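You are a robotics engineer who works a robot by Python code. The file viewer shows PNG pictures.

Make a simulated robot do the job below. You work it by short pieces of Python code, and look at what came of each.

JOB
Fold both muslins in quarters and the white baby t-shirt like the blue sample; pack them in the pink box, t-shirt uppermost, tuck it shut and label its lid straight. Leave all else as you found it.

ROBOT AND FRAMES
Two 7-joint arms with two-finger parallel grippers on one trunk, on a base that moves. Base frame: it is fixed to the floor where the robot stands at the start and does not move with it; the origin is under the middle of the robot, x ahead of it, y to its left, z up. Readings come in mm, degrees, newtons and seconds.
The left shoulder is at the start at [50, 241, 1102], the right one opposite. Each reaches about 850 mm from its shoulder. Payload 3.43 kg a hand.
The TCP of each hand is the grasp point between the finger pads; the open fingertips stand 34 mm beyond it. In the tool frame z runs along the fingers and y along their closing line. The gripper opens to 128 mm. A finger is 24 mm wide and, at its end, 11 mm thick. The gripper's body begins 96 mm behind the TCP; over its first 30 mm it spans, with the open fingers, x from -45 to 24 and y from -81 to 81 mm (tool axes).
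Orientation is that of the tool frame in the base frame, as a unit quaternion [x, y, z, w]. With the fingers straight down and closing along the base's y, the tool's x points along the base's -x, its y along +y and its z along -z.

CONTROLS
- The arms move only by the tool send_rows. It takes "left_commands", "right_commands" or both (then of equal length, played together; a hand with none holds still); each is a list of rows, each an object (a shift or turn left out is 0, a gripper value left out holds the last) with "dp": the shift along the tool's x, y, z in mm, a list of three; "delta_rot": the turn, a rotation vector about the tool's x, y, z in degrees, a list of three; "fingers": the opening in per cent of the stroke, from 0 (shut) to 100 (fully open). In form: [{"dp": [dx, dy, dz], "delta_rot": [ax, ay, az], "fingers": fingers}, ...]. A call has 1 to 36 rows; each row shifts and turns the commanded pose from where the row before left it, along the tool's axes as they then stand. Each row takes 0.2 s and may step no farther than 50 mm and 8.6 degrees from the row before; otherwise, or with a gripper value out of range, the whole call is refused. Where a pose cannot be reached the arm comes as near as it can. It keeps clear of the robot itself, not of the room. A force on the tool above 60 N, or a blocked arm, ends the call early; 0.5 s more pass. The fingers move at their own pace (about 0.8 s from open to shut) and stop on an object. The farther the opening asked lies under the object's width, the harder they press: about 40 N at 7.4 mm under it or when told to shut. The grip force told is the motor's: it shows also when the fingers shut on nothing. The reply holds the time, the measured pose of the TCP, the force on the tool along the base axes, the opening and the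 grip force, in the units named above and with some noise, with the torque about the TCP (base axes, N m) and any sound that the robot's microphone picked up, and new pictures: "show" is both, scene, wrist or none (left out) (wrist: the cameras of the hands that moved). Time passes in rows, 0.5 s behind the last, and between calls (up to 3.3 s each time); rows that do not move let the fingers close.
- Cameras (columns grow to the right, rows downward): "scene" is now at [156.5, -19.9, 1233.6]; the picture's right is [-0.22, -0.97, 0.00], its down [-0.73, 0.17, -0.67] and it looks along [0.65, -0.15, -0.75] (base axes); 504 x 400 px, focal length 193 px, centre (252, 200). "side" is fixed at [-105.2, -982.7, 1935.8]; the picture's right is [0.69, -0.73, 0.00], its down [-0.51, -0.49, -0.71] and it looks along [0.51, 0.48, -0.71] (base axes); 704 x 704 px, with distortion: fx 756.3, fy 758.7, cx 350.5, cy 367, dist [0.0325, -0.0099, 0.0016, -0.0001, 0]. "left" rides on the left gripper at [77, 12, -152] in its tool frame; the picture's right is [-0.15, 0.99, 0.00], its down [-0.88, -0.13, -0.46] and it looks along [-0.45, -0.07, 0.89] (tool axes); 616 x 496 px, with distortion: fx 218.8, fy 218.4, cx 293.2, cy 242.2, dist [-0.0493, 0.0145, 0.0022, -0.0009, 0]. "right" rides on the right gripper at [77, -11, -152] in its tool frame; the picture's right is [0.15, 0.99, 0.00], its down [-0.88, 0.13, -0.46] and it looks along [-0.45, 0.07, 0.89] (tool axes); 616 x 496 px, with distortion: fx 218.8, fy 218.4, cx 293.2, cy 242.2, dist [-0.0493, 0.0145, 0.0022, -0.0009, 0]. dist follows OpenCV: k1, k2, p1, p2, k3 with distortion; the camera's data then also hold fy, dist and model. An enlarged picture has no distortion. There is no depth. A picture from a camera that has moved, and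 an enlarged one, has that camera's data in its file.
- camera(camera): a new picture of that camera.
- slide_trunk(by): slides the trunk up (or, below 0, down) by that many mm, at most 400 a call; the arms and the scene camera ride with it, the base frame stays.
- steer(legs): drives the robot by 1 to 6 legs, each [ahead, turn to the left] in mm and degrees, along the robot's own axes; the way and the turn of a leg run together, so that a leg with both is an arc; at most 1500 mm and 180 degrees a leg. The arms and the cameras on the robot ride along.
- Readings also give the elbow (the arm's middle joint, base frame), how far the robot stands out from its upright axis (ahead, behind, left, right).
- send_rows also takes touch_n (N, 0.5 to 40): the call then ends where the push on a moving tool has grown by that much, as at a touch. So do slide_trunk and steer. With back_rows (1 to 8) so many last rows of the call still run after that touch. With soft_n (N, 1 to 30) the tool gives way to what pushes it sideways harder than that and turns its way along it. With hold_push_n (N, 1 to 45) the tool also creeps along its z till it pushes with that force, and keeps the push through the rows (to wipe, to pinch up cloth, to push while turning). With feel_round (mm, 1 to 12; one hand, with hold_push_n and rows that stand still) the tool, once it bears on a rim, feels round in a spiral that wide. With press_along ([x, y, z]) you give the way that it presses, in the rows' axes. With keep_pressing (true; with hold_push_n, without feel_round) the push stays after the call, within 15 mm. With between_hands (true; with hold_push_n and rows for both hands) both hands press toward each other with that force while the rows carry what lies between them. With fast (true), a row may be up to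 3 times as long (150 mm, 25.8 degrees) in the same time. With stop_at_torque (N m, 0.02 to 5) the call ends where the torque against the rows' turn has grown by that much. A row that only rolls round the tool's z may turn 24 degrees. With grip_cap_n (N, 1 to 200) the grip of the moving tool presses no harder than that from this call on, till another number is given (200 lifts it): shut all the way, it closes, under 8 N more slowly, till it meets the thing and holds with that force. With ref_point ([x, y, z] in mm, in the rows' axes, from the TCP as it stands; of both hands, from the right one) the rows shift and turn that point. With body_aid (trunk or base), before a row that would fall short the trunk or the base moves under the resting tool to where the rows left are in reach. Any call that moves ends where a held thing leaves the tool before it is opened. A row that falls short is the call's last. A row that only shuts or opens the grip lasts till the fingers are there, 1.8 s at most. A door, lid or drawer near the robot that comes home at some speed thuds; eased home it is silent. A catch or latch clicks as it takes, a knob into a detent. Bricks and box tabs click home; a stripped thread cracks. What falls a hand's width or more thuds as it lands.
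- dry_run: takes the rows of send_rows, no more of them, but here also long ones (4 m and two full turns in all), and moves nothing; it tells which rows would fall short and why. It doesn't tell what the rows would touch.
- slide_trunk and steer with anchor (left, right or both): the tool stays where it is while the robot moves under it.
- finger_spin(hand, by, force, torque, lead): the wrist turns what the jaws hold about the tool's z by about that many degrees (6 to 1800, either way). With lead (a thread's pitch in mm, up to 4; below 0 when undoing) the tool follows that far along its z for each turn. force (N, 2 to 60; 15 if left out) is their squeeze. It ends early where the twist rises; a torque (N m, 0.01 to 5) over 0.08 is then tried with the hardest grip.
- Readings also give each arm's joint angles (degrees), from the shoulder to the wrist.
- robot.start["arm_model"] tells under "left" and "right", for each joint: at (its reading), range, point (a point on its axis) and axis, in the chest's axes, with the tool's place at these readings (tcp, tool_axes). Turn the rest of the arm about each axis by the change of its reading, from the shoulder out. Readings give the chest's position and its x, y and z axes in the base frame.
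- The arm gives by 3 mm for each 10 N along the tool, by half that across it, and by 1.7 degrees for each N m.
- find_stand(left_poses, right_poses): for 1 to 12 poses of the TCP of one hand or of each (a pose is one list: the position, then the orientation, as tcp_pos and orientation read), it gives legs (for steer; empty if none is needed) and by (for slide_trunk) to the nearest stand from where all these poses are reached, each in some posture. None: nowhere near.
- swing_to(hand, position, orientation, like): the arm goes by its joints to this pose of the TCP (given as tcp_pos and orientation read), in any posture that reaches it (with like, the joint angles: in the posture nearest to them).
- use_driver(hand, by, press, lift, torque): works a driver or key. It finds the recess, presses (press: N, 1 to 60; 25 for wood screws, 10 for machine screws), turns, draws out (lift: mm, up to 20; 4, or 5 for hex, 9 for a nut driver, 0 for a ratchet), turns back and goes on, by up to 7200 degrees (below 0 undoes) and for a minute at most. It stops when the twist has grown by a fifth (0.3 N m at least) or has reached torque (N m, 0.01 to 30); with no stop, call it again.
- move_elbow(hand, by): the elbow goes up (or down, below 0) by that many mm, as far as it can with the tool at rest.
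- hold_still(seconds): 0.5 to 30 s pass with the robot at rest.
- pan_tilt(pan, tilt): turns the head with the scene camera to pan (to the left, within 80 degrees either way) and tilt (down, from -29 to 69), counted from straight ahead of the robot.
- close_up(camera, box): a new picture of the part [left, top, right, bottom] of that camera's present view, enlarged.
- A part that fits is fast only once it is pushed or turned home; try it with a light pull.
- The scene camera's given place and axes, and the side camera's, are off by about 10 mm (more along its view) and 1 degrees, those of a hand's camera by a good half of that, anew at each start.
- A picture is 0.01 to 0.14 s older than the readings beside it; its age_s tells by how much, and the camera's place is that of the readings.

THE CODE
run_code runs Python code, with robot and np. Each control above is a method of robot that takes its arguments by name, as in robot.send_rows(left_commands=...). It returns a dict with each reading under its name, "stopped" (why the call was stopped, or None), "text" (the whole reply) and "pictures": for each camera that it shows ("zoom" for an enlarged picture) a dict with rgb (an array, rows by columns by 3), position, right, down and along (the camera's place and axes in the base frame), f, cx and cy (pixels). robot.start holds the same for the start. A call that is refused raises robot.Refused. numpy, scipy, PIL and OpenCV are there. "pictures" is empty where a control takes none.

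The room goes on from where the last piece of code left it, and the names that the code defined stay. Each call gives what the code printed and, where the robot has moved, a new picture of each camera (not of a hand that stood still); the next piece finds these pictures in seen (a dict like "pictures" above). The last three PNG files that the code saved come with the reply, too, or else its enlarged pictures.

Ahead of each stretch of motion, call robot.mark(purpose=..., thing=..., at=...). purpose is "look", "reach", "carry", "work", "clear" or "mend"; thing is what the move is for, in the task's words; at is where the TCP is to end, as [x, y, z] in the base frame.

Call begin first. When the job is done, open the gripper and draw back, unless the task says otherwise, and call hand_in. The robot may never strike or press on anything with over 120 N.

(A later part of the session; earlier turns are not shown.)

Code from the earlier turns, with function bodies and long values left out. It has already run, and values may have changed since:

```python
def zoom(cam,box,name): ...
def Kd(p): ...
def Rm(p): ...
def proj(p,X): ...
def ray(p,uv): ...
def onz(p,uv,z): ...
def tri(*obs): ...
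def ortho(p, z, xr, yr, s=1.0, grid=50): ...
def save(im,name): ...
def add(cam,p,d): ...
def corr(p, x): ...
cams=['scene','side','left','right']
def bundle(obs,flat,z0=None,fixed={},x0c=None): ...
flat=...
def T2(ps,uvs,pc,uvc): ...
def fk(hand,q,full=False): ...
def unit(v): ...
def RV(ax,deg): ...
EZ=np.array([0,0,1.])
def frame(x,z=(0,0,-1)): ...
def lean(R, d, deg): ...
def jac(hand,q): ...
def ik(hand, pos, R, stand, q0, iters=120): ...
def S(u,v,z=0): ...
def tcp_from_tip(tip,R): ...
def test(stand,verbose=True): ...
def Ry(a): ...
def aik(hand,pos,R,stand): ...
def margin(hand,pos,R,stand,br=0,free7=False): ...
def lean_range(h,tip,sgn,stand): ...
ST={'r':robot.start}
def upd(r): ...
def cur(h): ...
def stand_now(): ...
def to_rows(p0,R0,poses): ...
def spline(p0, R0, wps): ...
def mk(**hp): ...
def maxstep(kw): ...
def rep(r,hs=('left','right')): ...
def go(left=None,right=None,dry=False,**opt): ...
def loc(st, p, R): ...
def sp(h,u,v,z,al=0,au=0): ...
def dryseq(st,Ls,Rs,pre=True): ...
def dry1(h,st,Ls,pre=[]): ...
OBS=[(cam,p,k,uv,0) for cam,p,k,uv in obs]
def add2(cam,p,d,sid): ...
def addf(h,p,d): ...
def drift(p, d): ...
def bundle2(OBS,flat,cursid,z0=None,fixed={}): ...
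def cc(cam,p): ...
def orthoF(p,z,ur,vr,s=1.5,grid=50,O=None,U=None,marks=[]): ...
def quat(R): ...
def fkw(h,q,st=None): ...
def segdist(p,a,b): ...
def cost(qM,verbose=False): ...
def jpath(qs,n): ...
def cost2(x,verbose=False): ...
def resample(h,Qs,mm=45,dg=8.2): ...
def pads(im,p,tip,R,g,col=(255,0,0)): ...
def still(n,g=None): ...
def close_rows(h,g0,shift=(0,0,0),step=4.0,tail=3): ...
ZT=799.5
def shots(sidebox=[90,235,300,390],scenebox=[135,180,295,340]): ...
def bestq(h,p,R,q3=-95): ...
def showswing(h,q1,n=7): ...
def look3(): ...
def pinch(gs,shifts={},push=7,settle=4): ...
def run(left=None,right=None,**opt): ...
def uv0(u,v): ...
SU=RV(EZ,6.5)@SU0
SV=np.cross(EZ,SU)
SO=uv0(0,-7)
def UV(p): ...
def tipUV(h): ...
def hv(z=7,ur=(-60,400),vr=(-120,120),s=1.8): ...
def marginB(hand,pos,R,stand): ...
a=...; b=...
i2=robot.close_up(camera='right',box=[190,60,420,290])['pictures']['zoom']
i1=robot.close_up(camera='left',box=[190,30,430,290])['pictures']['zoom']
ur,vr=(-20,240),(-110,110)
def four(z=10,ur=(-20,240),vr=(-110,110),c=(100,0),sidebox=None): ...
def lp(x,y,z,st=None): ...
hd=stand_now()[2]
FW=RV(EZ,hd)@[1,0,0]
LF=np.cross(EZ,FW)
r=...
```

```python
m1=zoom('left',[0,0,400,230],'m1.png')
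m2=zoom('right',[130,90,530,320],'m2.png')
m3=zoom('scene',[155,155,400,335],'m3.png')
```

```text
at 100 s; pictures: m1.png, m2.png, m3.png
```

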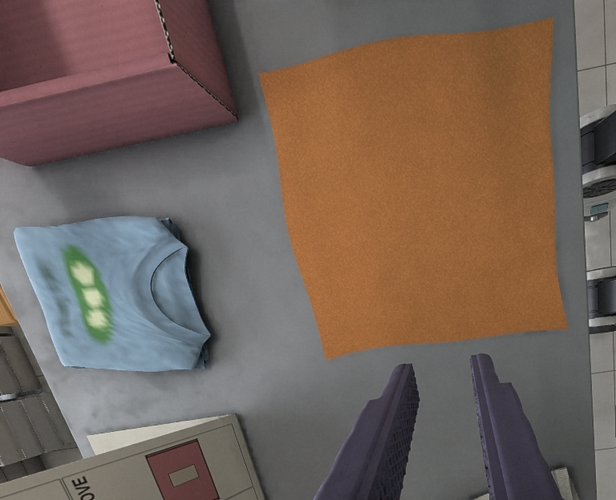

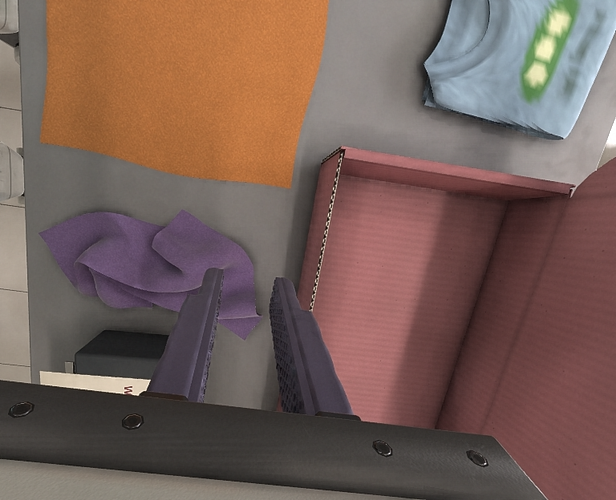

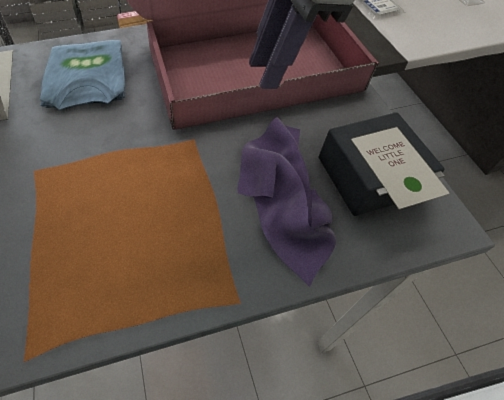

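```python
add2('left',m1,dict(or_fr=(259,73),or_nr=(555,18),or_nl=(568,329),or_fl=(327,359),bFLb=(238,119),bFLt=(172,62)),2)
add2('right',m2,dict(or_nr=(40,142),or_fr=(291,187),pu_n=(38,233),bFLt=(343,148),lNL=(39,372)),2)
add2('scene',m3,dict(or_fl=(35,171),or_fr=(196,140),or_nr=(239,303),or_nl=(24,361),pu_n=(309,286),bFLb=(173,128),bFLt=(169,101),bFRt=(377,62),lNL=(398,209),lNR=(449,194),tab_nr=(493,245)),2)
CAL,ZT_,X,DR=bundle2(OBS,flat,2,z0=799.5)
np.set_printoptions(precision=2); print(CAL,DR); np.set_printoptions(precision=1)
for k in X:
    if k[:2] in ('or','bF','pu','lN','ta'): print(k,X[k])
def setframe(nl,nr,fl,fr):
    global SO,SU,SV
    SO=(nl+nr)/2; SO=np.array([SO[0],SO[1],0]); u=(fl+fr-nl-nr)/2+np.cross(nl+fl-nr-fr,EZ)/2; u[2]=0; SU=unit(u); SV=np.cross(EZ,SU)
    print('frame',SO,np.degrees(np.arctan2(SU[1],SU[0])),[UV(p) for p in (nl,nr,fl,fr)])
setframe(X['or_nl'],X['or_nr'],X['or_fl'],X['or_fr'])
P=four(1,(-30,290),(-160,160))
s=stand_now(); print(UV(np.array([s[0],s[1],0])))
```

```text
res left 1 slL_t [ 1.5 -3.1]
ZT 799.5 +- 0.5
{'scene': array([ 0.98,  0.99, -9.68, -0.21,  0.52,  0.47]), 'side': array([-1.26,  3.02, 11.37, -0.1 , -0.25, -0.88]), 'left': array([ 1.83,  1.  , 13.92,  0.24,  0.13, -0.34]), 'right': array([-0.77, -0.74, -6.63,  0.61,  0.59, -0.39])} {0: array([-15.51,  -3.22,  -0.46]), 1: array([-10.45,  -4.82,  -0.24]), 2: array([0., 0., 0.])}
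bFLb [ 639.7 -331.7  800.9]
bFLt [ 639.6 -331.6  870.2]
bFRb [ 607.3 -694.7  799.5]
bFRt [ 605.7 -693.4  869.8]
lNL [ 363.2 -545.9  874.5]
lNR [ 359.3 -622.4  873.7]
or_fl [ 635.6 -101.3  800.3]
or_fr [ 606.6 -359.1  800.7]
or_nl [375.7 -69.2 800.2]
or_nr [ 347.3 -327.   800.1]
pu_n [ 335.  -417.9  800.4]
tab_fr [ 906.  -744.1  799.5]
tab_nl [399.1 403.2 799. ]
tab_nr [ 295.7 -686.4  798.5]
frame [ 361.5 -198.1    0. ] -6.700859176573021 [array([ -1. , 129.7]), array([   1. , -129.7]), array([260.9, 128.1]), array([ 262.3, -131.4])]
[-277.4  -26.3]
at 100 s; pictures: k1.png, k2.png, o1.png
```

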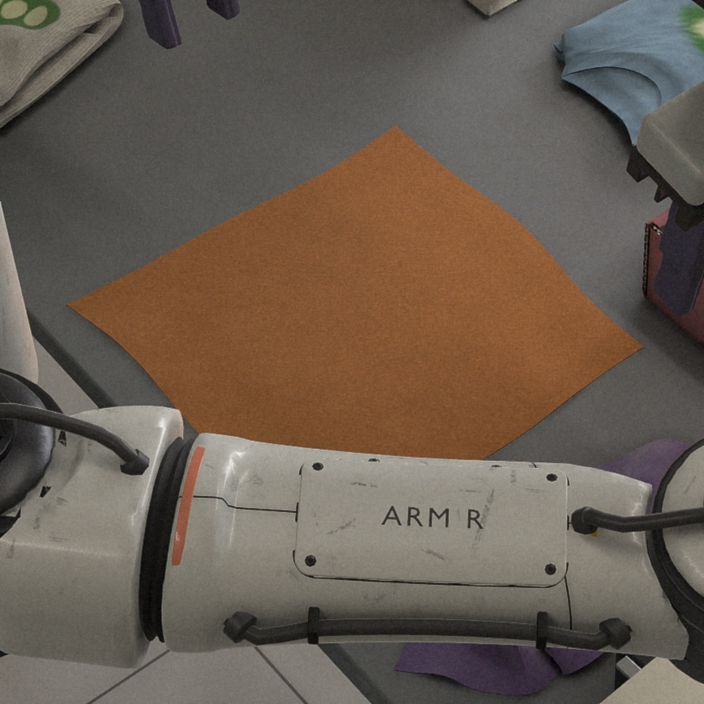

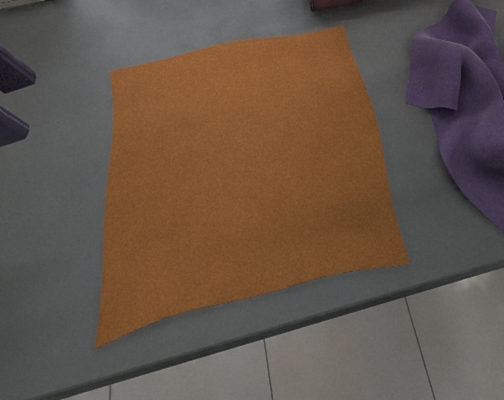

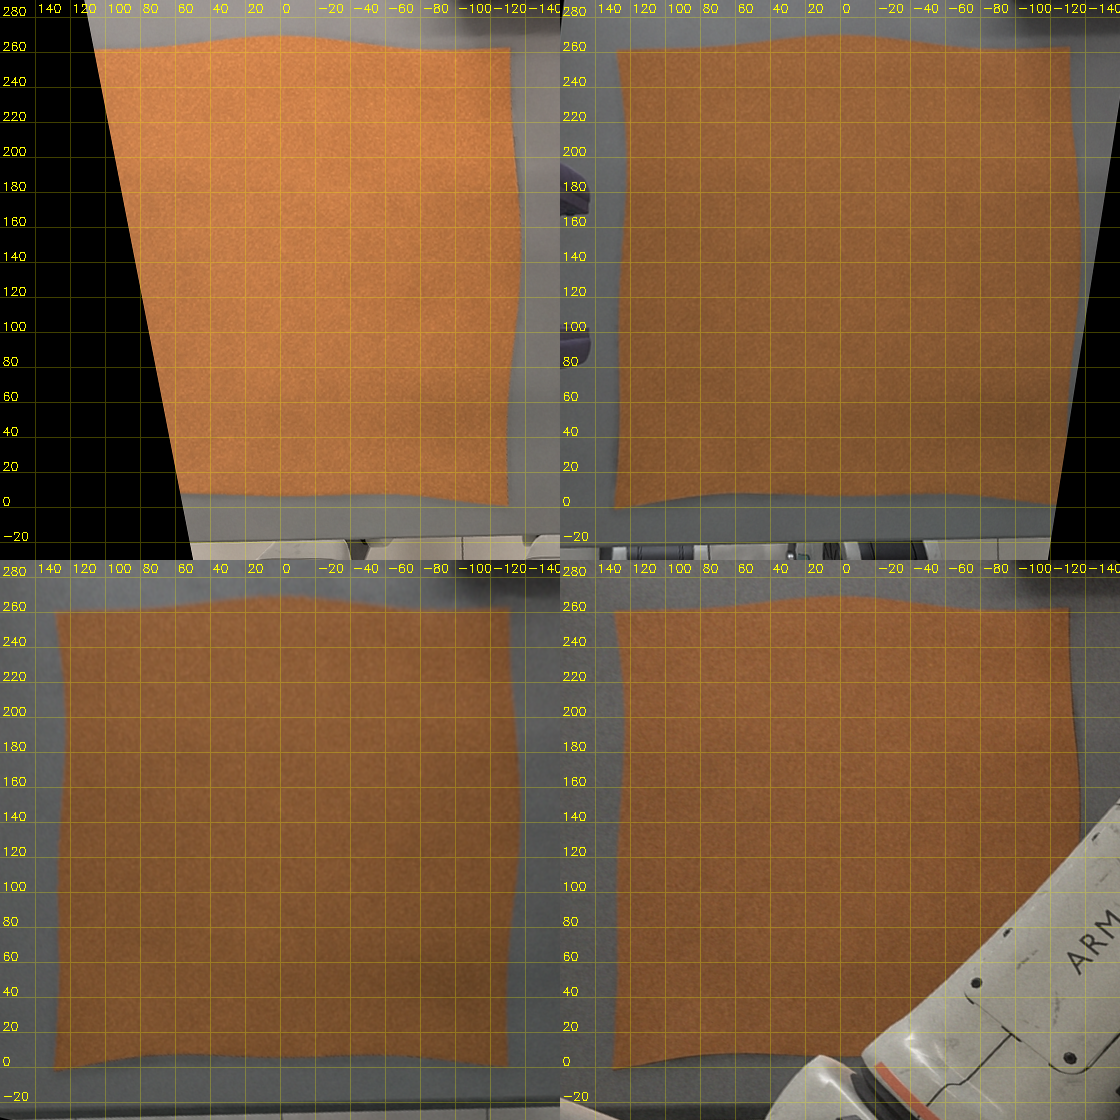

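```python
st=stand_now()
for sg,near,far in ((1,'right','left'),(-1,'left','right')):
    print('pick side',sg)
    for h,u,v,al in ((near,32,120,0),(near,32,120,8),(near,32,-90,-65),(far,230,120,0),(far,230,120,25),(far,230,-74,0),(far,230,-74,-10),(far,230,-74,-20),(far,230,-135,0),(far,230,-135,15)):
        print(' ',h,u,sg*v,sg*al,round(marginB(h,*sp(h,u,sg*v,5,sg*al),st)))
```

```text
pick side 1
  right 32 120 0 11
  right 32 120 8 4
  right 32 -90 -65 34
  left 230 120 0 42
  left 230 120 25 55
  left 230 -74 0 19
  left 230 -74 -10 9
  left 230 -74 -20 -99
  left 230 -135 0 5
  left 230 -135 15 21
pick side -1
  left 32 -120 0 20
  left 32 -120 -8 13
  left 32 90 65 37
  right 230 -120 0 42
  right 230 -120 -25 54
  right 230 74 0 9
  right 230 74 10 -10
  right 230 74 20 -99
  right 230 135 0 -99
  right 230 135 -15 11
at 100 s; pictures: none, as the robot has not moved
```

```python
robot.mark(purpose='reach',thing='orange muslin, left corners',at=sp('left',231,116,1)[0].tolist())
r=run(left=[(9,*sp('left',231,116,50),32),(4,*sp('left',231,116,5),32)],right=[(4,*sp('right',90,-130,130,-6),32),(6,*sp('right',34,110,40),32),(3,*sp('right',32,119,5),32)])
if r is None:
    r=run(left=[(11,*sp('left',231,116,50),32),(5,*sp('left',231,116,5),32)],right=[(5,*sp('right',90,-130,130,-6),32),(8,*sp('right',34,110,40),32),(3,*sp('right',32,119,5),32)])
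if r:
    robot.mark(purpose='work',thing='orange muslin, pinch left corners',at=sp('left',231,116,1)[0].tolist())
    r=pinch({'left':32,'right':32},{'left':-11*SU,'right':11*SU})
    j1=zoom('left',[210,150,370,280],'j1.png'); j2=zoom('right',[210,150,370,280],'j2.png')
```

```text
TOO LONG {'left_commands': (np.float64(25.0), np.float64(1.3), 13), 'right_commands': (np.float64(56.4), np.float64(1.5), 13)}
t 103.9 stopped: None
  left tcp [ 603.1 -109.3  838.1] tip [ 603.  -109.3  804.1] F [-0.3 -0.7 -0.8] gap 32.0 grip 0.1 q [  90.   26. -112.   82.  -86.   68.  -35.] elb [ 456.  127. 1186.]
  right tcp [406.7 -83.4 838.2] tip [406.6 -83.4 804.2] F [ 0.9 -0.3  1.8] gap 31.5 grip 0.0 q [  73.  -13.  -97.   84. -106.   85.    9.] elb [ 397.  -382.  1106.9]
  | left joints allow a turn about the tool's z of: [130.0, -210.0]
  | right joints allow a turn about the tool's z of: [170.0, -180.0]
t 106.6 stopped: None
  left tcp [ 594.  -109.5  835.4] tip [ 594.1 -109.7  801.4] F [ 3.2 -2.1  7. ] gap 0.0 grip 30.8 q [  90.   27. -113.   85.  -88.   67.  -33.] elb [ 455.  133. 1186.]
  right tcp [416.7 -84.4 835.8] tip [416.6 -84.4 801.8] F [-0.8  0.6  7.7] gap 0.0 grip 27.4 q [  73.  -13.  -97.   82. -105.   84.    6.] elb [ 397.  -382.  1106.9]
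  | left joints allow a turn about the tool's z of: [140.0, -200.0]
  | right joints allow a turn about the tool's z of: [170.0, -180.0]
at 107 s; pictures: scene, right, left, side, j1.png, j2.png
```

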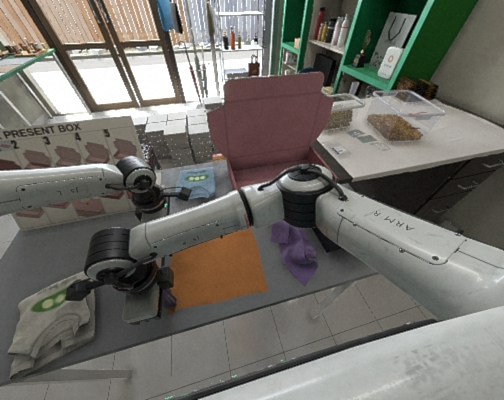

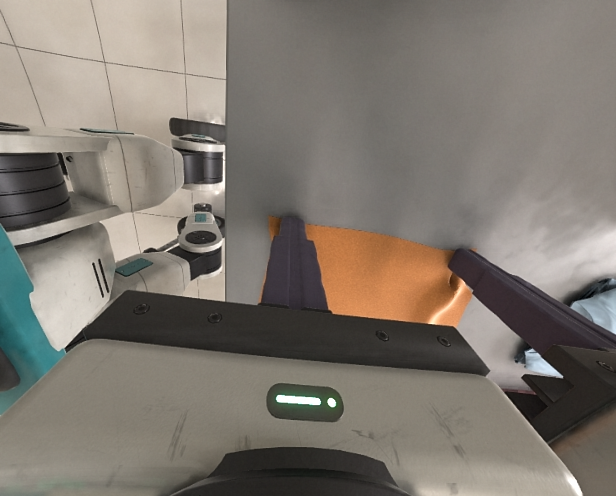

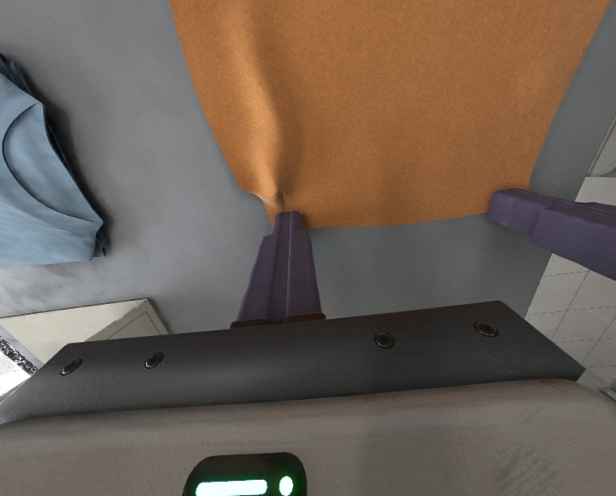

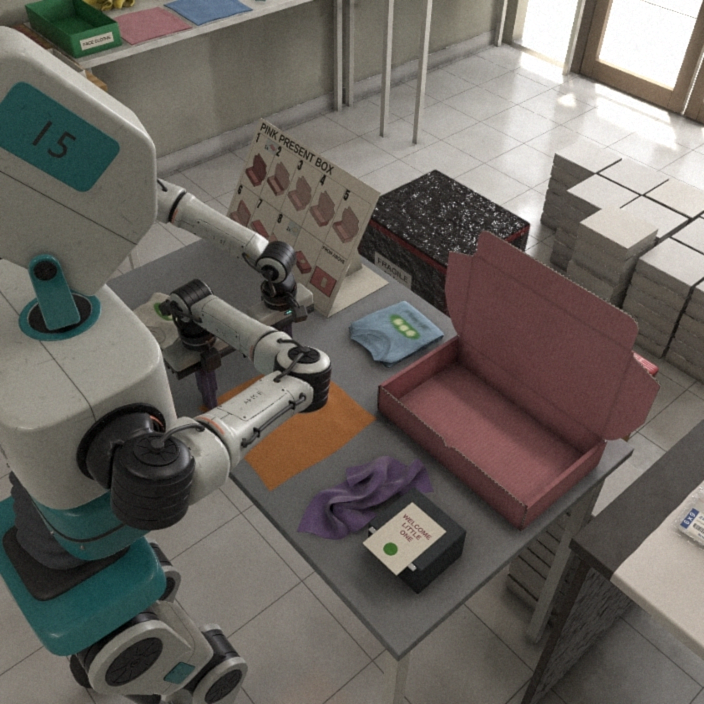

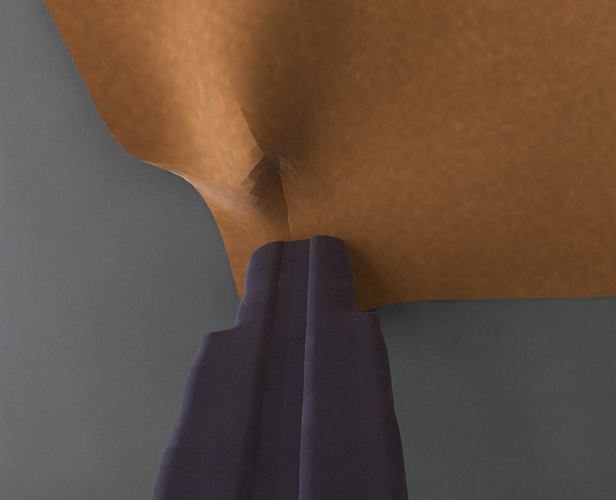

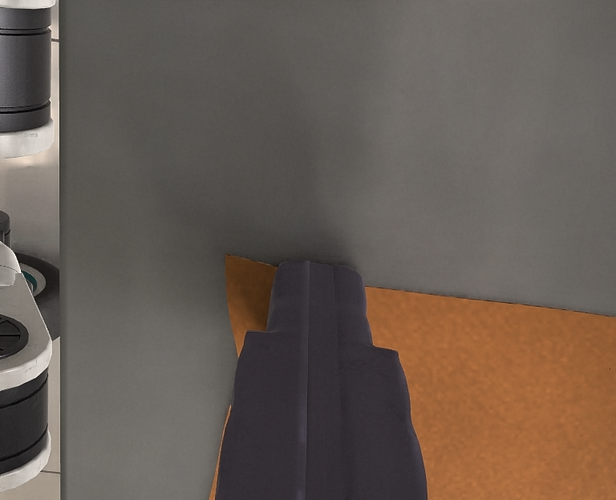

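```python
tl,tr=tipUV('left'),tipUV('right'); print(tl,tr)
robot.mark(purpose='work',thing='orange muslin, fold in half',at=sp('left',222,-72,14,-8)[0].tolist())
r=run(left=[(1,*sp('left',221,115,7)),(3,*sp('left',221,98,40))],right=[(1,*sp('right',42,118,7)),(3,*sp('right',42,101,40,-10))])
j1=zoom('left',[170,100,600,300],'j1.png'); j2=zoom('right',[210,150,520,300],'j2.png')
```

```text
[220.7 114.9   1.9] [ 41.5 119.3   2.3]
t 108.6 stopped: None
  left tcp [ 591.7 -125.   867.8] tip [ 591.5 -124.7  833.8] F [-0.3 -0.3  0.5] gap 0.0 grip 31.2 q [  93.   25. -111.   86.  -86.   71.  -31.] elb [ 458.  123. 1202.]
  right tcp [ 415.3 -109.2  870.8] tip [ 416.1 -103.4  837.3] F [-0.3  0.   1.6] gap 0.0 grip 27.2 q [  75.   -0.  -93.   98. -107.   80.   10.] elb [ 403.9 -450.  1112. ]
  | left joints allow a turn about the tool's z of: [140.0, -200.0]
  | right joints allow a turn about the tool's z of: [190.0, -180.0]
at 109 s; pictures: scene, right, left, side, j1.png, j2.png
```

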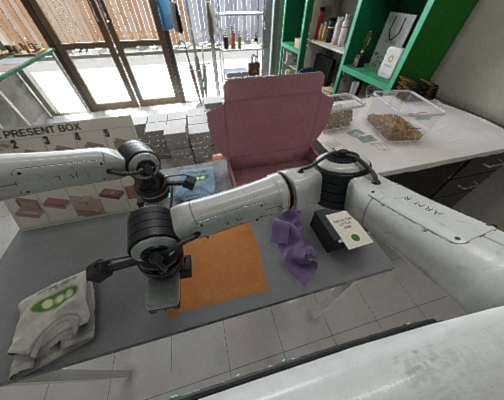

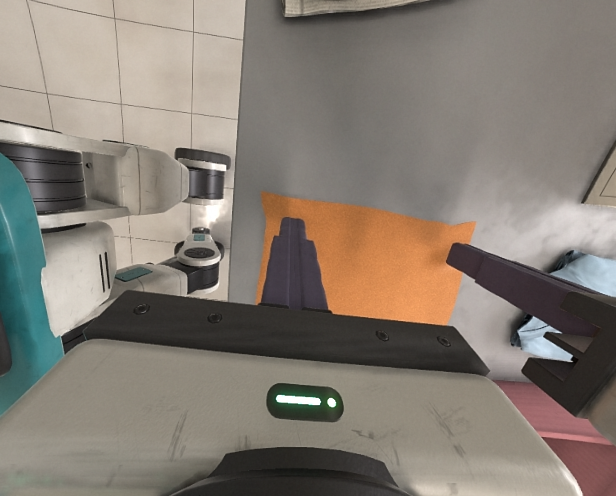

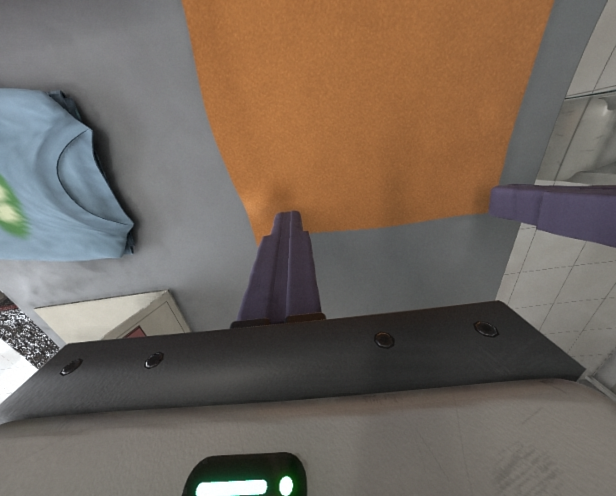

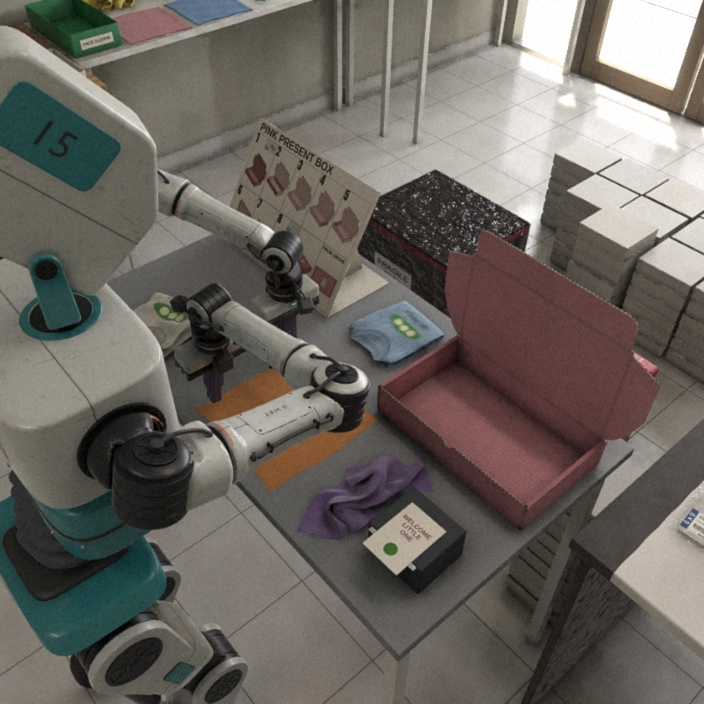

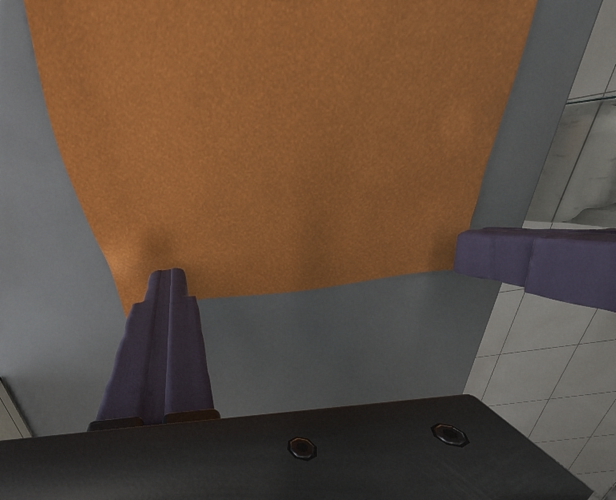

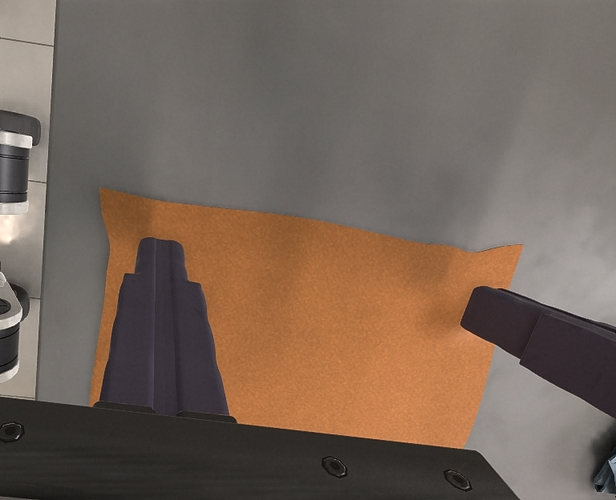

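```python
P=four(1,(-30,290),(-160,160))
```

```text
at 109 s; pictures: k1.png, k2.png, o1.png
```

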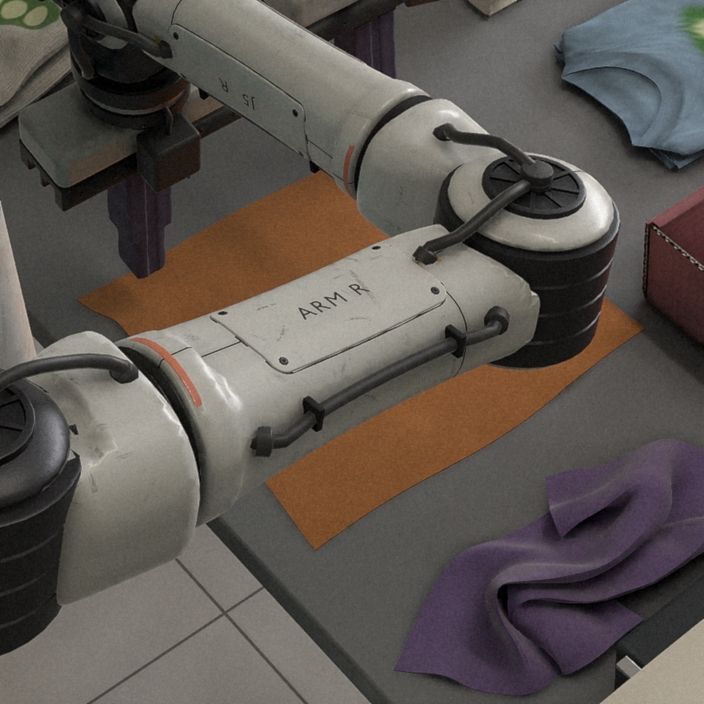

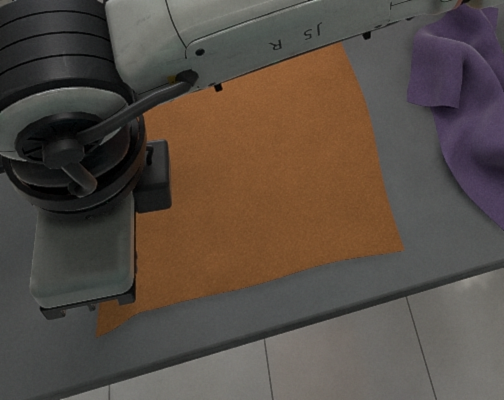

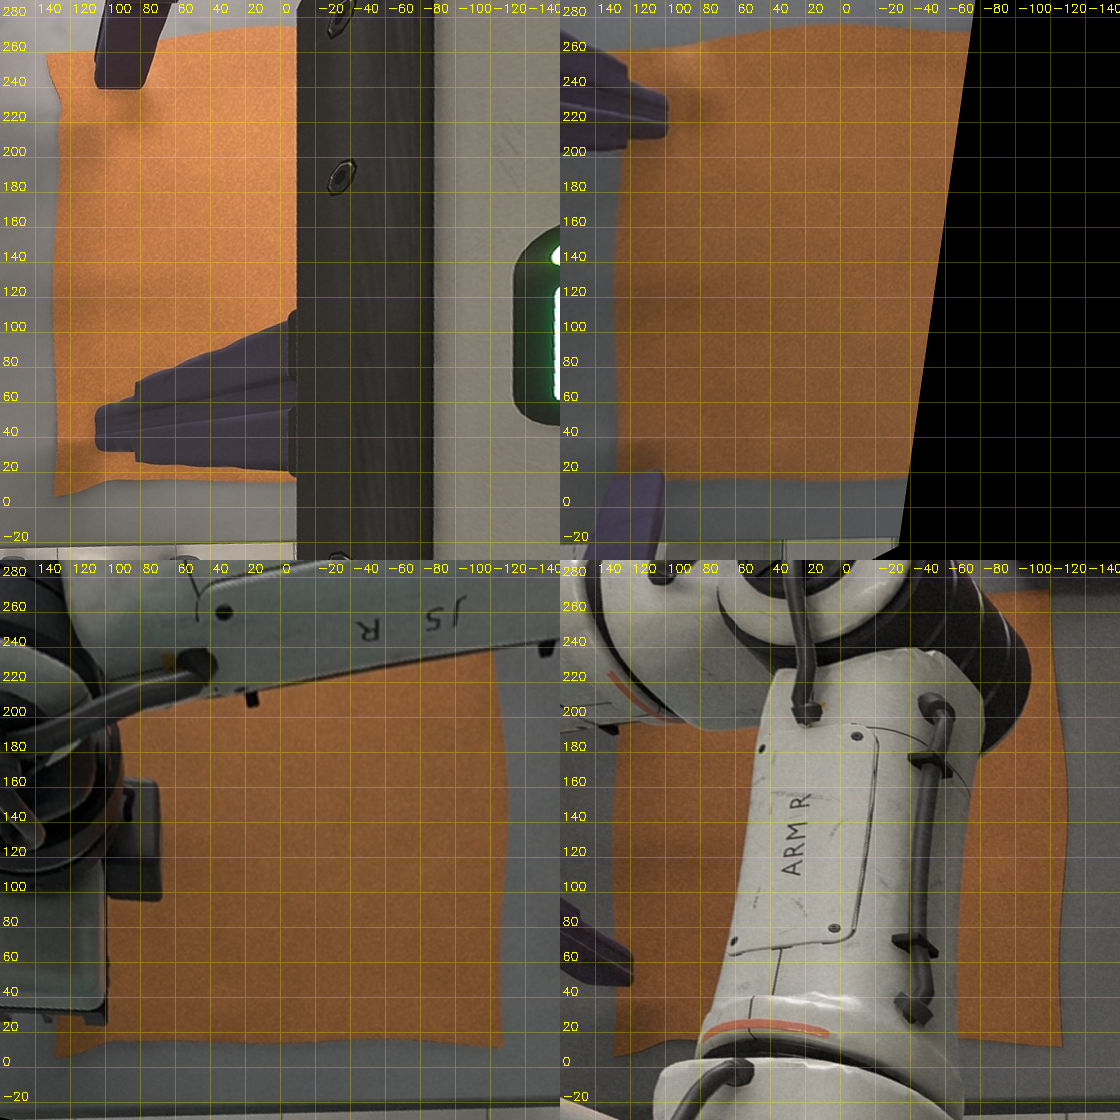

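```python
def spy(h,u,v,z,yaw=0,al=0,au=0):
    R=lean(lean(RV(EZ,yaw)@frame(-SV if h=='left' else SV),SV,al),SU,au); return tcp_from_tip(S(u,v,z),R),R
def close_rows(h,g0,shift=(0,0,0),step=3.6,tail=3):
    gs=list(np.arange(g0-step,3.5,-step))+[0]; n=len(gs)
    R=cur(h)[1]; d=R.T@np.array(shift,float)/n
    rows=[{'dp':d.tolist(),'delta_rot':[0,0,0],'fingers':float(g/1.28)} for g in gs]
    return rows+still(tail,0)
robot.mark(purpose='mend',thing='orange muslin, left corners',at=sp('left',231,102,1)[0].tolist())
r=run(left=[(5,*spy('left',230,102,22,38),48),(3,*spy('left',230,102,5,45),48)],right=[(5,*spy('right',39,100,22,-38),48),(3,*spy('right',39,100,5,-45),48)])
if r:
    print(robot.dry_run(**mk(left=[spy('left',220,92,2,45)],right=[spy('right',49,90,2,-45)]))['text'])
    r=pinch({'left':48,'right':48},{'left':10*(-SU-SV),'right':10*(SU-SV)},push=7)
    j1=zoom('left',[190,120,390,280],'j1.png'); j2=zoom('right',[190,120,390,280],'j2.png')
```

```text
t 111.2 stopped: None
  left tcp [ 601.5 -124.   839.1] tip [ 601.6 -124.   805.1] F [ 0.9 -0.3 -0.2] gap 48.3 grip 0.1 q [  90.   24. -112.   82.  -87.   68.   12.] elb [ 459.  117. 1185.]
  right tcp [ 411.5 -102.9  838.4] tip [ 411.4 -102.9  804.4] F [1.1 0.2 0.3] gap 48.1 grip 0.0 q [  71.   -9.  -94.   87. -109.   88.   52.] elb [ 396. -403. 1092.]
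  | left joints allow a turn about the tool's z of: [180.0, -160.0]
  | right joints allow a turn about the tool's z of: [140.0, -220.0]
every row is in reach
t 115.4 stopped: None
  left tcp [ 591.8 -133.   835.3] tip [ 592.  -132.9  801.3] F [1.8 0.2 6.6] gap 2.5 grip 8.9 q [  89.   23. -112.   83.  -88.   68.   14.] elb [ 460.  113. 1183.]
  right tcp [ 419.  -113.2  835.8] tip [ 419.1 -113.   801.8] F [-1.5  1.6  6.6] gap 0.0 grip 0.9 q [  71.   -7.  -94.   88. -109.   87.   51.] elb [ 397. -414. 1092.]
  | left joints allow a turn about the tool's z of: [180.0, -160.0]
  | right joints allow a turn about the tool's z of: [140.0, -220.0]
at 115 s; pictures: scene, right, left, side, j1.png, j2.png
```

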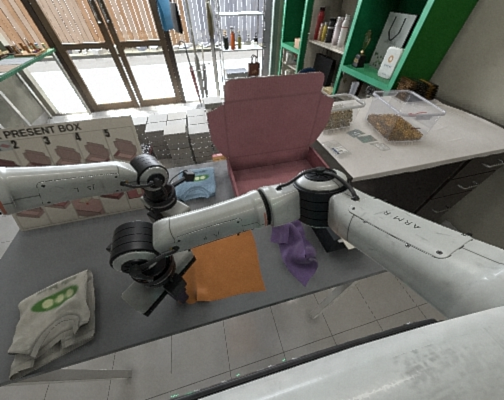

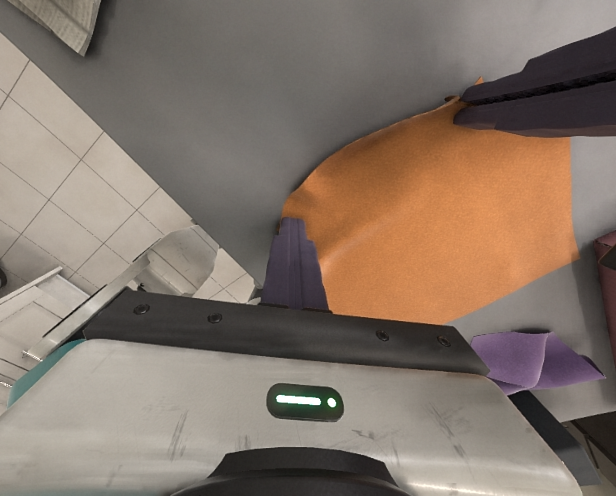

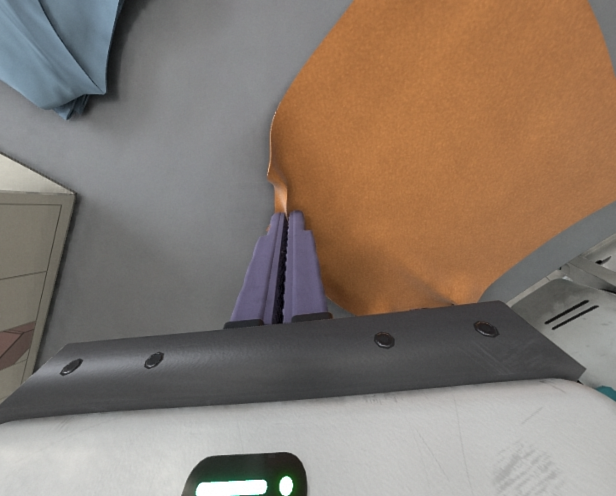

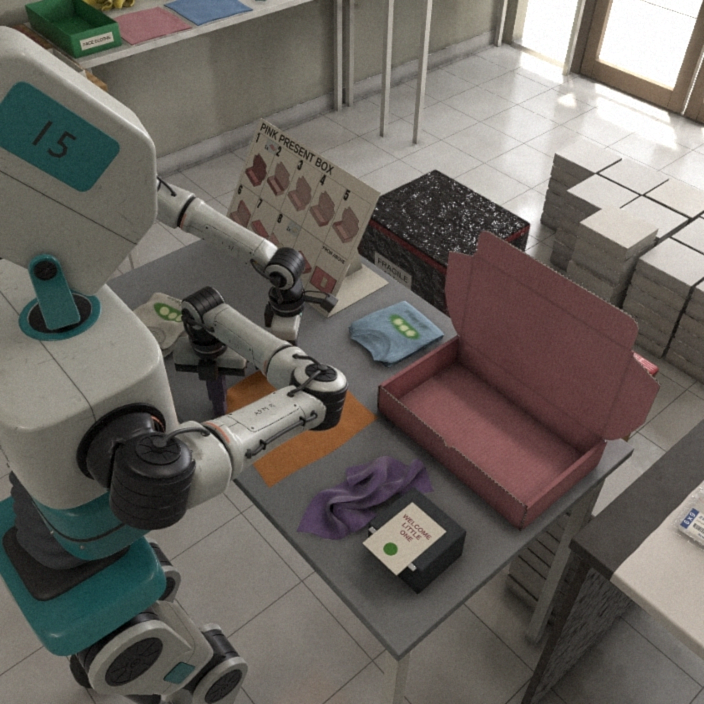

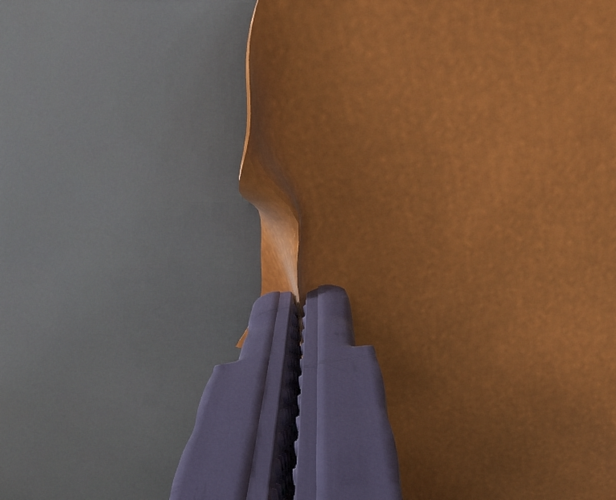

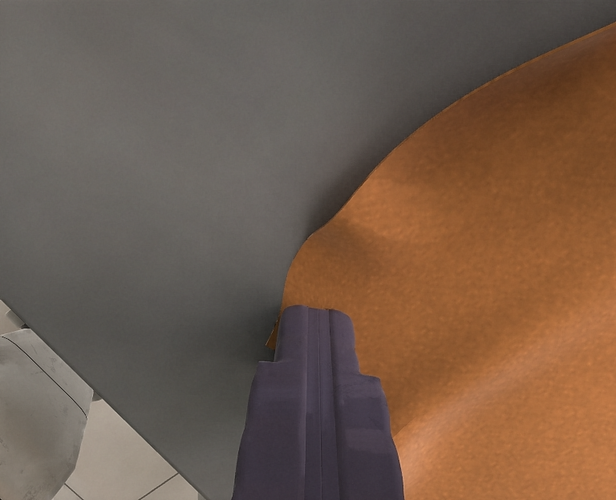

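```python
for h in ('left','right'):
    p,R=cur(h); print(h,ST['r'][h+'_orientation'],'y axis z-comp deg %.2f'%np.degrees(R[2,1]),'x %.2f'%np.degrees(R[2,0]),'torque',ST['r'][h+'_torque'],'about tool x %.2f'%(np.array(ST['r'][h+'_torque'])@R[:,0]),tipUV(h))
P=four(1,(-30,290),(-160,160))
```

```text
left [0.9, -0.435, 0.002, -0.002] y axis z-comp deg -0.31 x 0.11 torque [0.05, 0.1, 0.0] about tool x -0.05 [221.3  91.6   1.8]
right [0.945, 0.327, 0.002, -0.003] y axis z-comp deg -0.25 x 0.33 torque [-0.15, 0.24, 0.01] about tool x 0.03 [47.3 91.3  2.3]
at 115 s; pictures: k1.png, k2.png, o1.png
```

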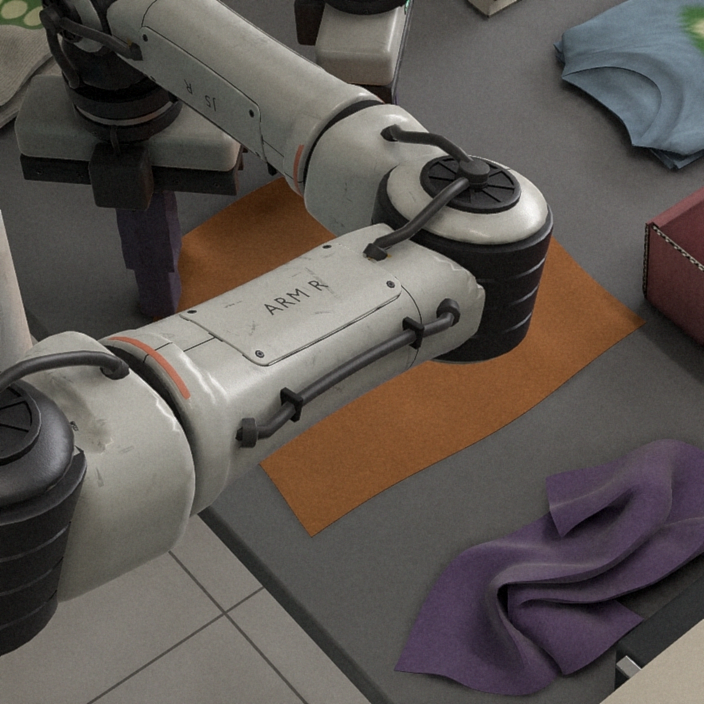

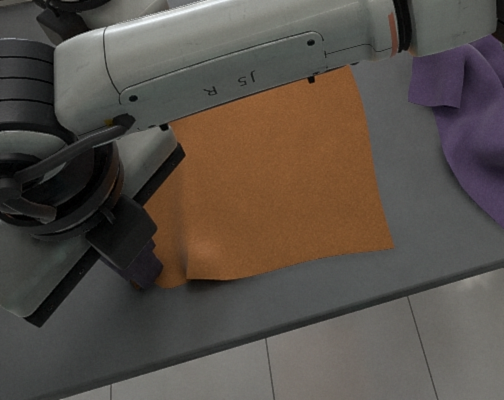

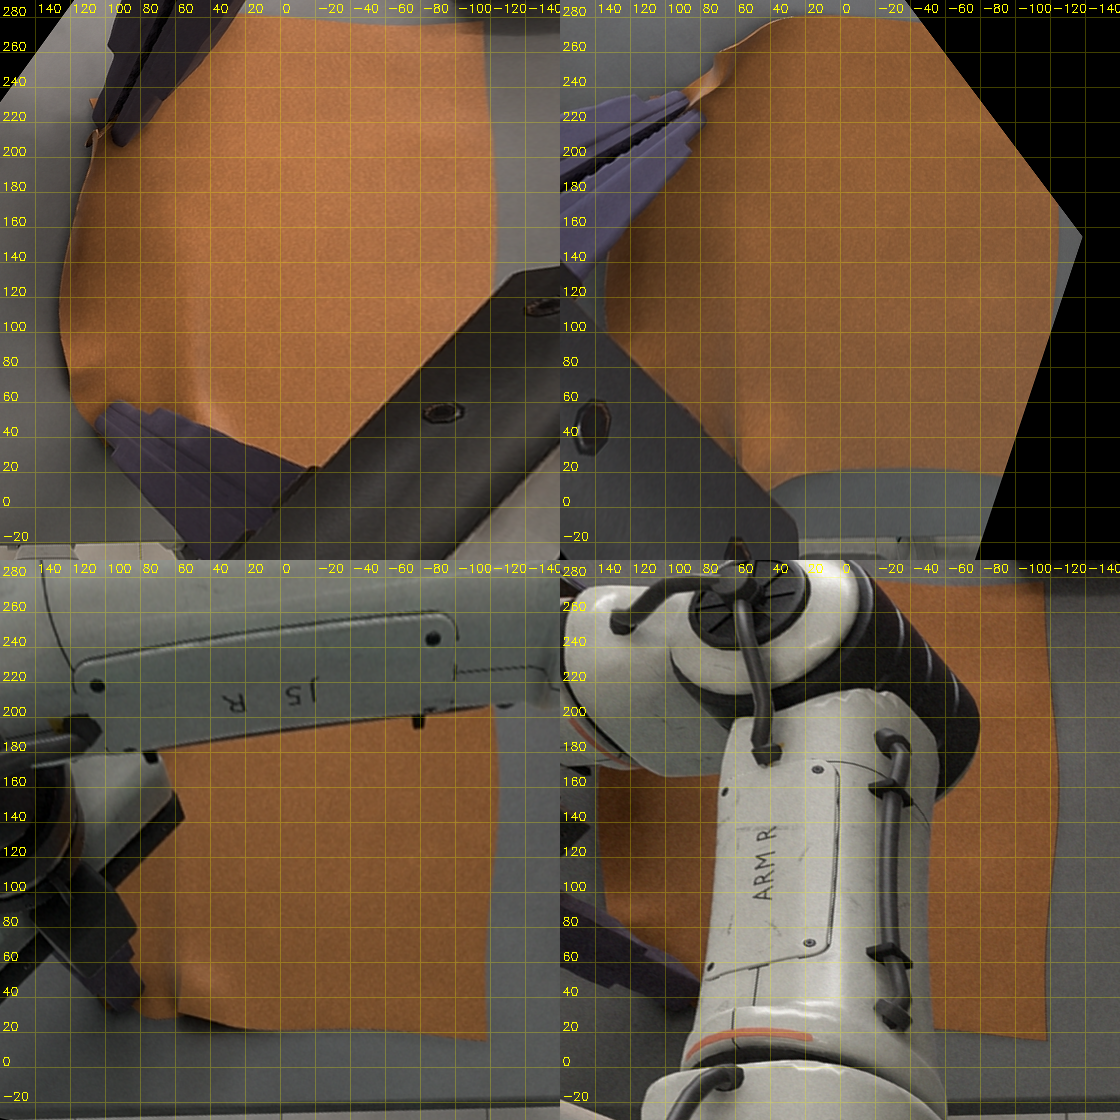

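```python
robot.mark(purpose='mend',thing='orange muslin, near left corner',at=sp('right',46,92,1)[0].tolist())
r=run(right=[(2,*spy('right',47,91,14,-45),0),(3,*spy('right',45,93,22,-45),54)])
P=four(1,(-20,180),(-20,160))
```

```text
t 116.7 stopped: None
  right tcp [ 418.  -112.   852.9] tip [ 418.  -112.3  818.9] F [ 0.7 -0.4  1.6] gap 54.3 grip 0.1 q [  72.   -8.  -93.   88. -107.   89.   51.] elb [ 400. -410. 1101.]
  | right joints allow a turn about the tool's z of: [140.0, -220.0]
at 117 s; pictures: scene, right, side, k1.png, k2.png, o1.png
```

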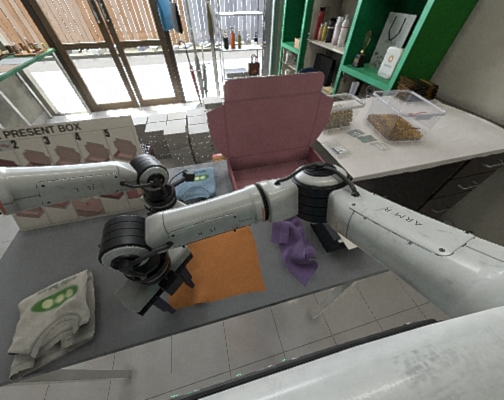

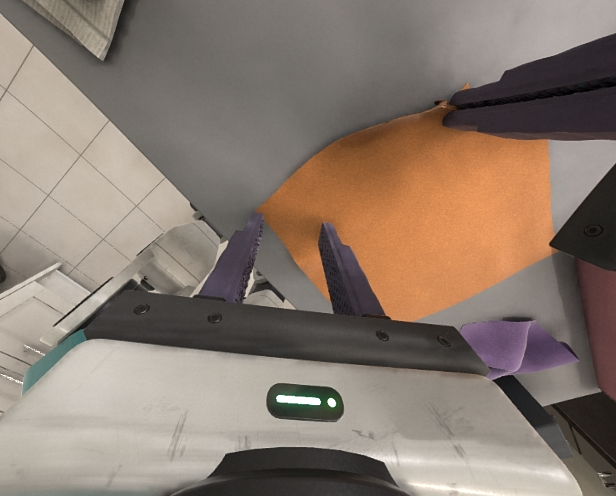

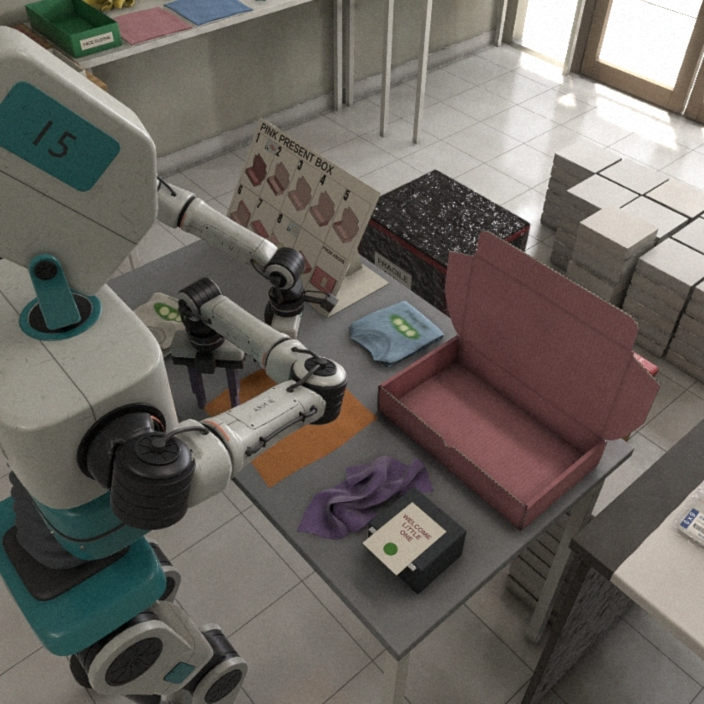

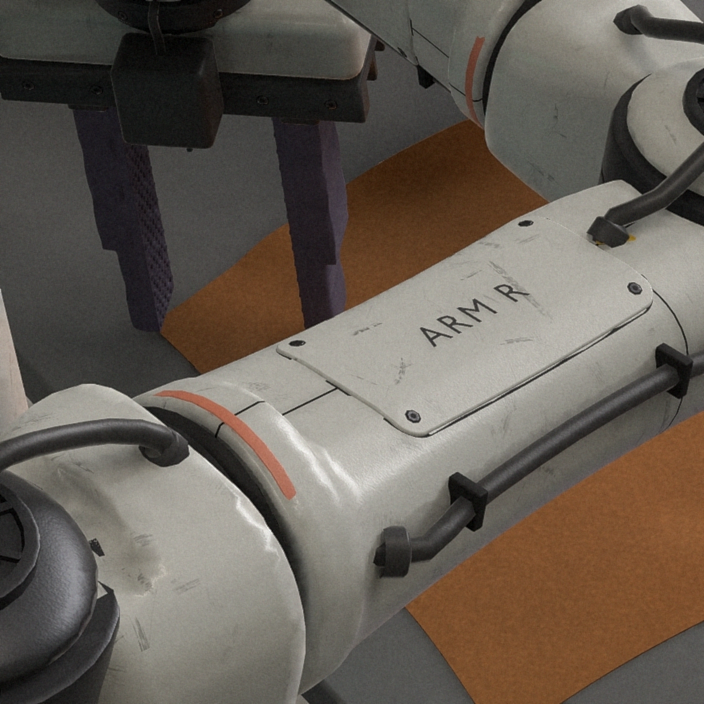

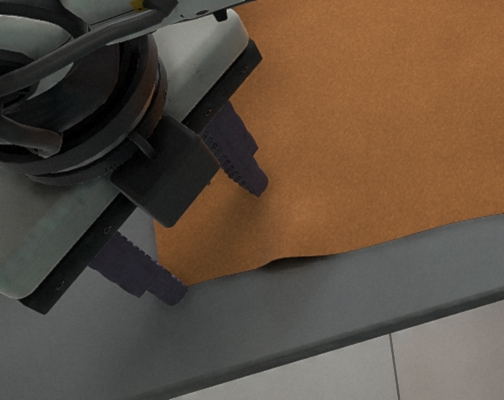

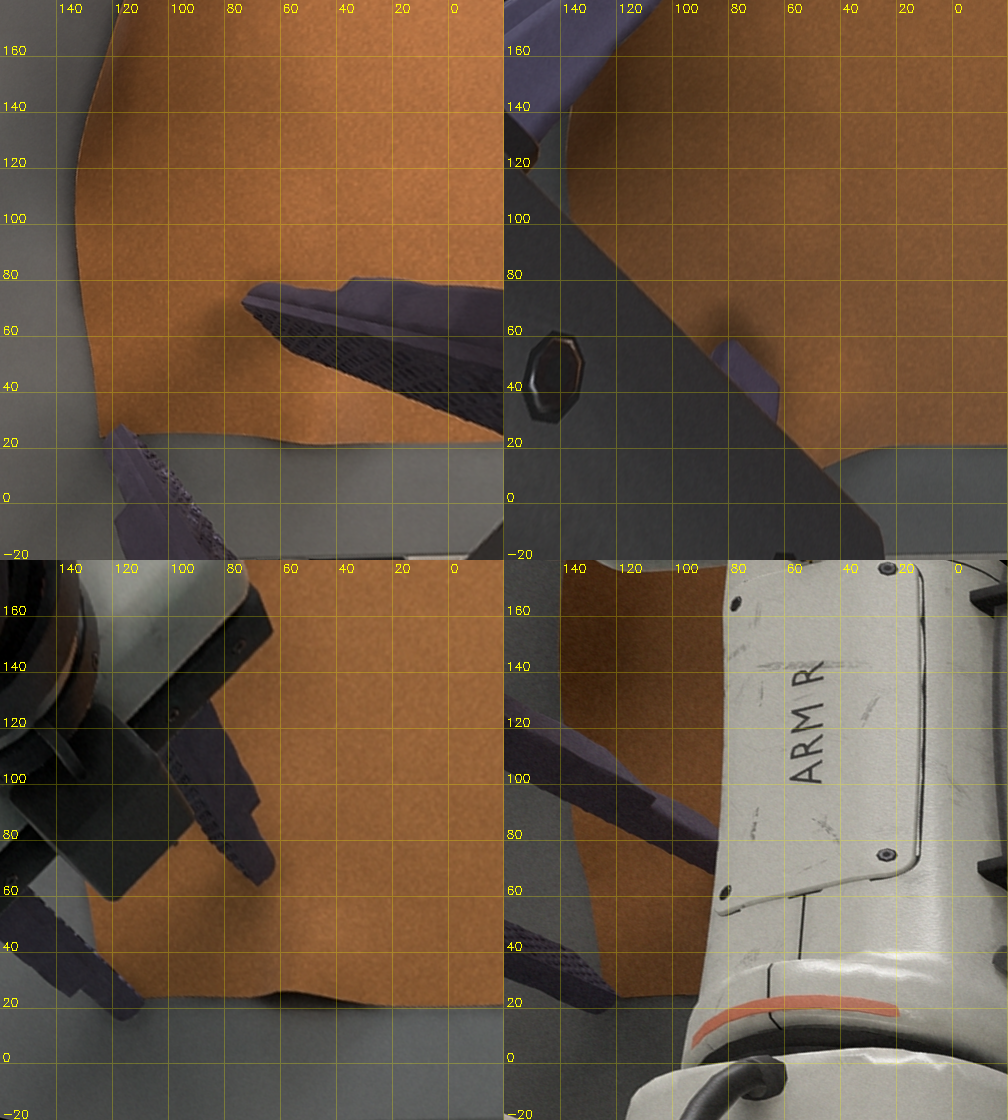

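```python
p,R=spy('right',55,94,5,-45); R=lean(R,unit(SU-SV),0.4); p=tcp_from_tip(S(55,94,5),R)
r=run(right=[(3,p,R,52)])
if r:
    r=upd(robot.send_rows(right_commands=still(5)+[{'dp':[0,0,0],'delta_rot':[0,0,0],'fingers':g/1.28} for g in (48,44,40,36,32,28)],hold_push_n=9.5,keep_pressing=True)); rep(r,['right']); print(r['right_torque'],np.array(r['right_torque'])@cur('right')[1])
    j2=zoom('right',[190,120,390,280],'j2.png')
```

```text
t 117.7 stopped: None
  right tcp [ 427.2 -111.3  838.5] tip [ 426.9 -111.2  804.5] F [0.9 0.7 0.2] gap 51.3 grip 0.1 q [  71.   -8.  -94.   85. -108.   87.   49.] elb [ 398. -410. 1095.]
  | right joints allow a turn about the tool's z of: [140.0, -220.0]
t 120.2 stopped: None
  right tcp [ 428.1 -110.9  835.8] tip [ 428.1 -110.6  801.8] F [ 2.2 -0.7  8.8] gap 27.6 grip 0.7 q [  71.   -7.  -94.   85. -109.   87.   50.] elb [ 397. -411. 1093.]
  | right joints allow a turn about the tool's z of: [150.0, -220.0]
[-0.22, 0.08, 0.14] [-0.1 -0.2 -0.1]
at 120 s; pictures: scene, right, side, j2.png
```

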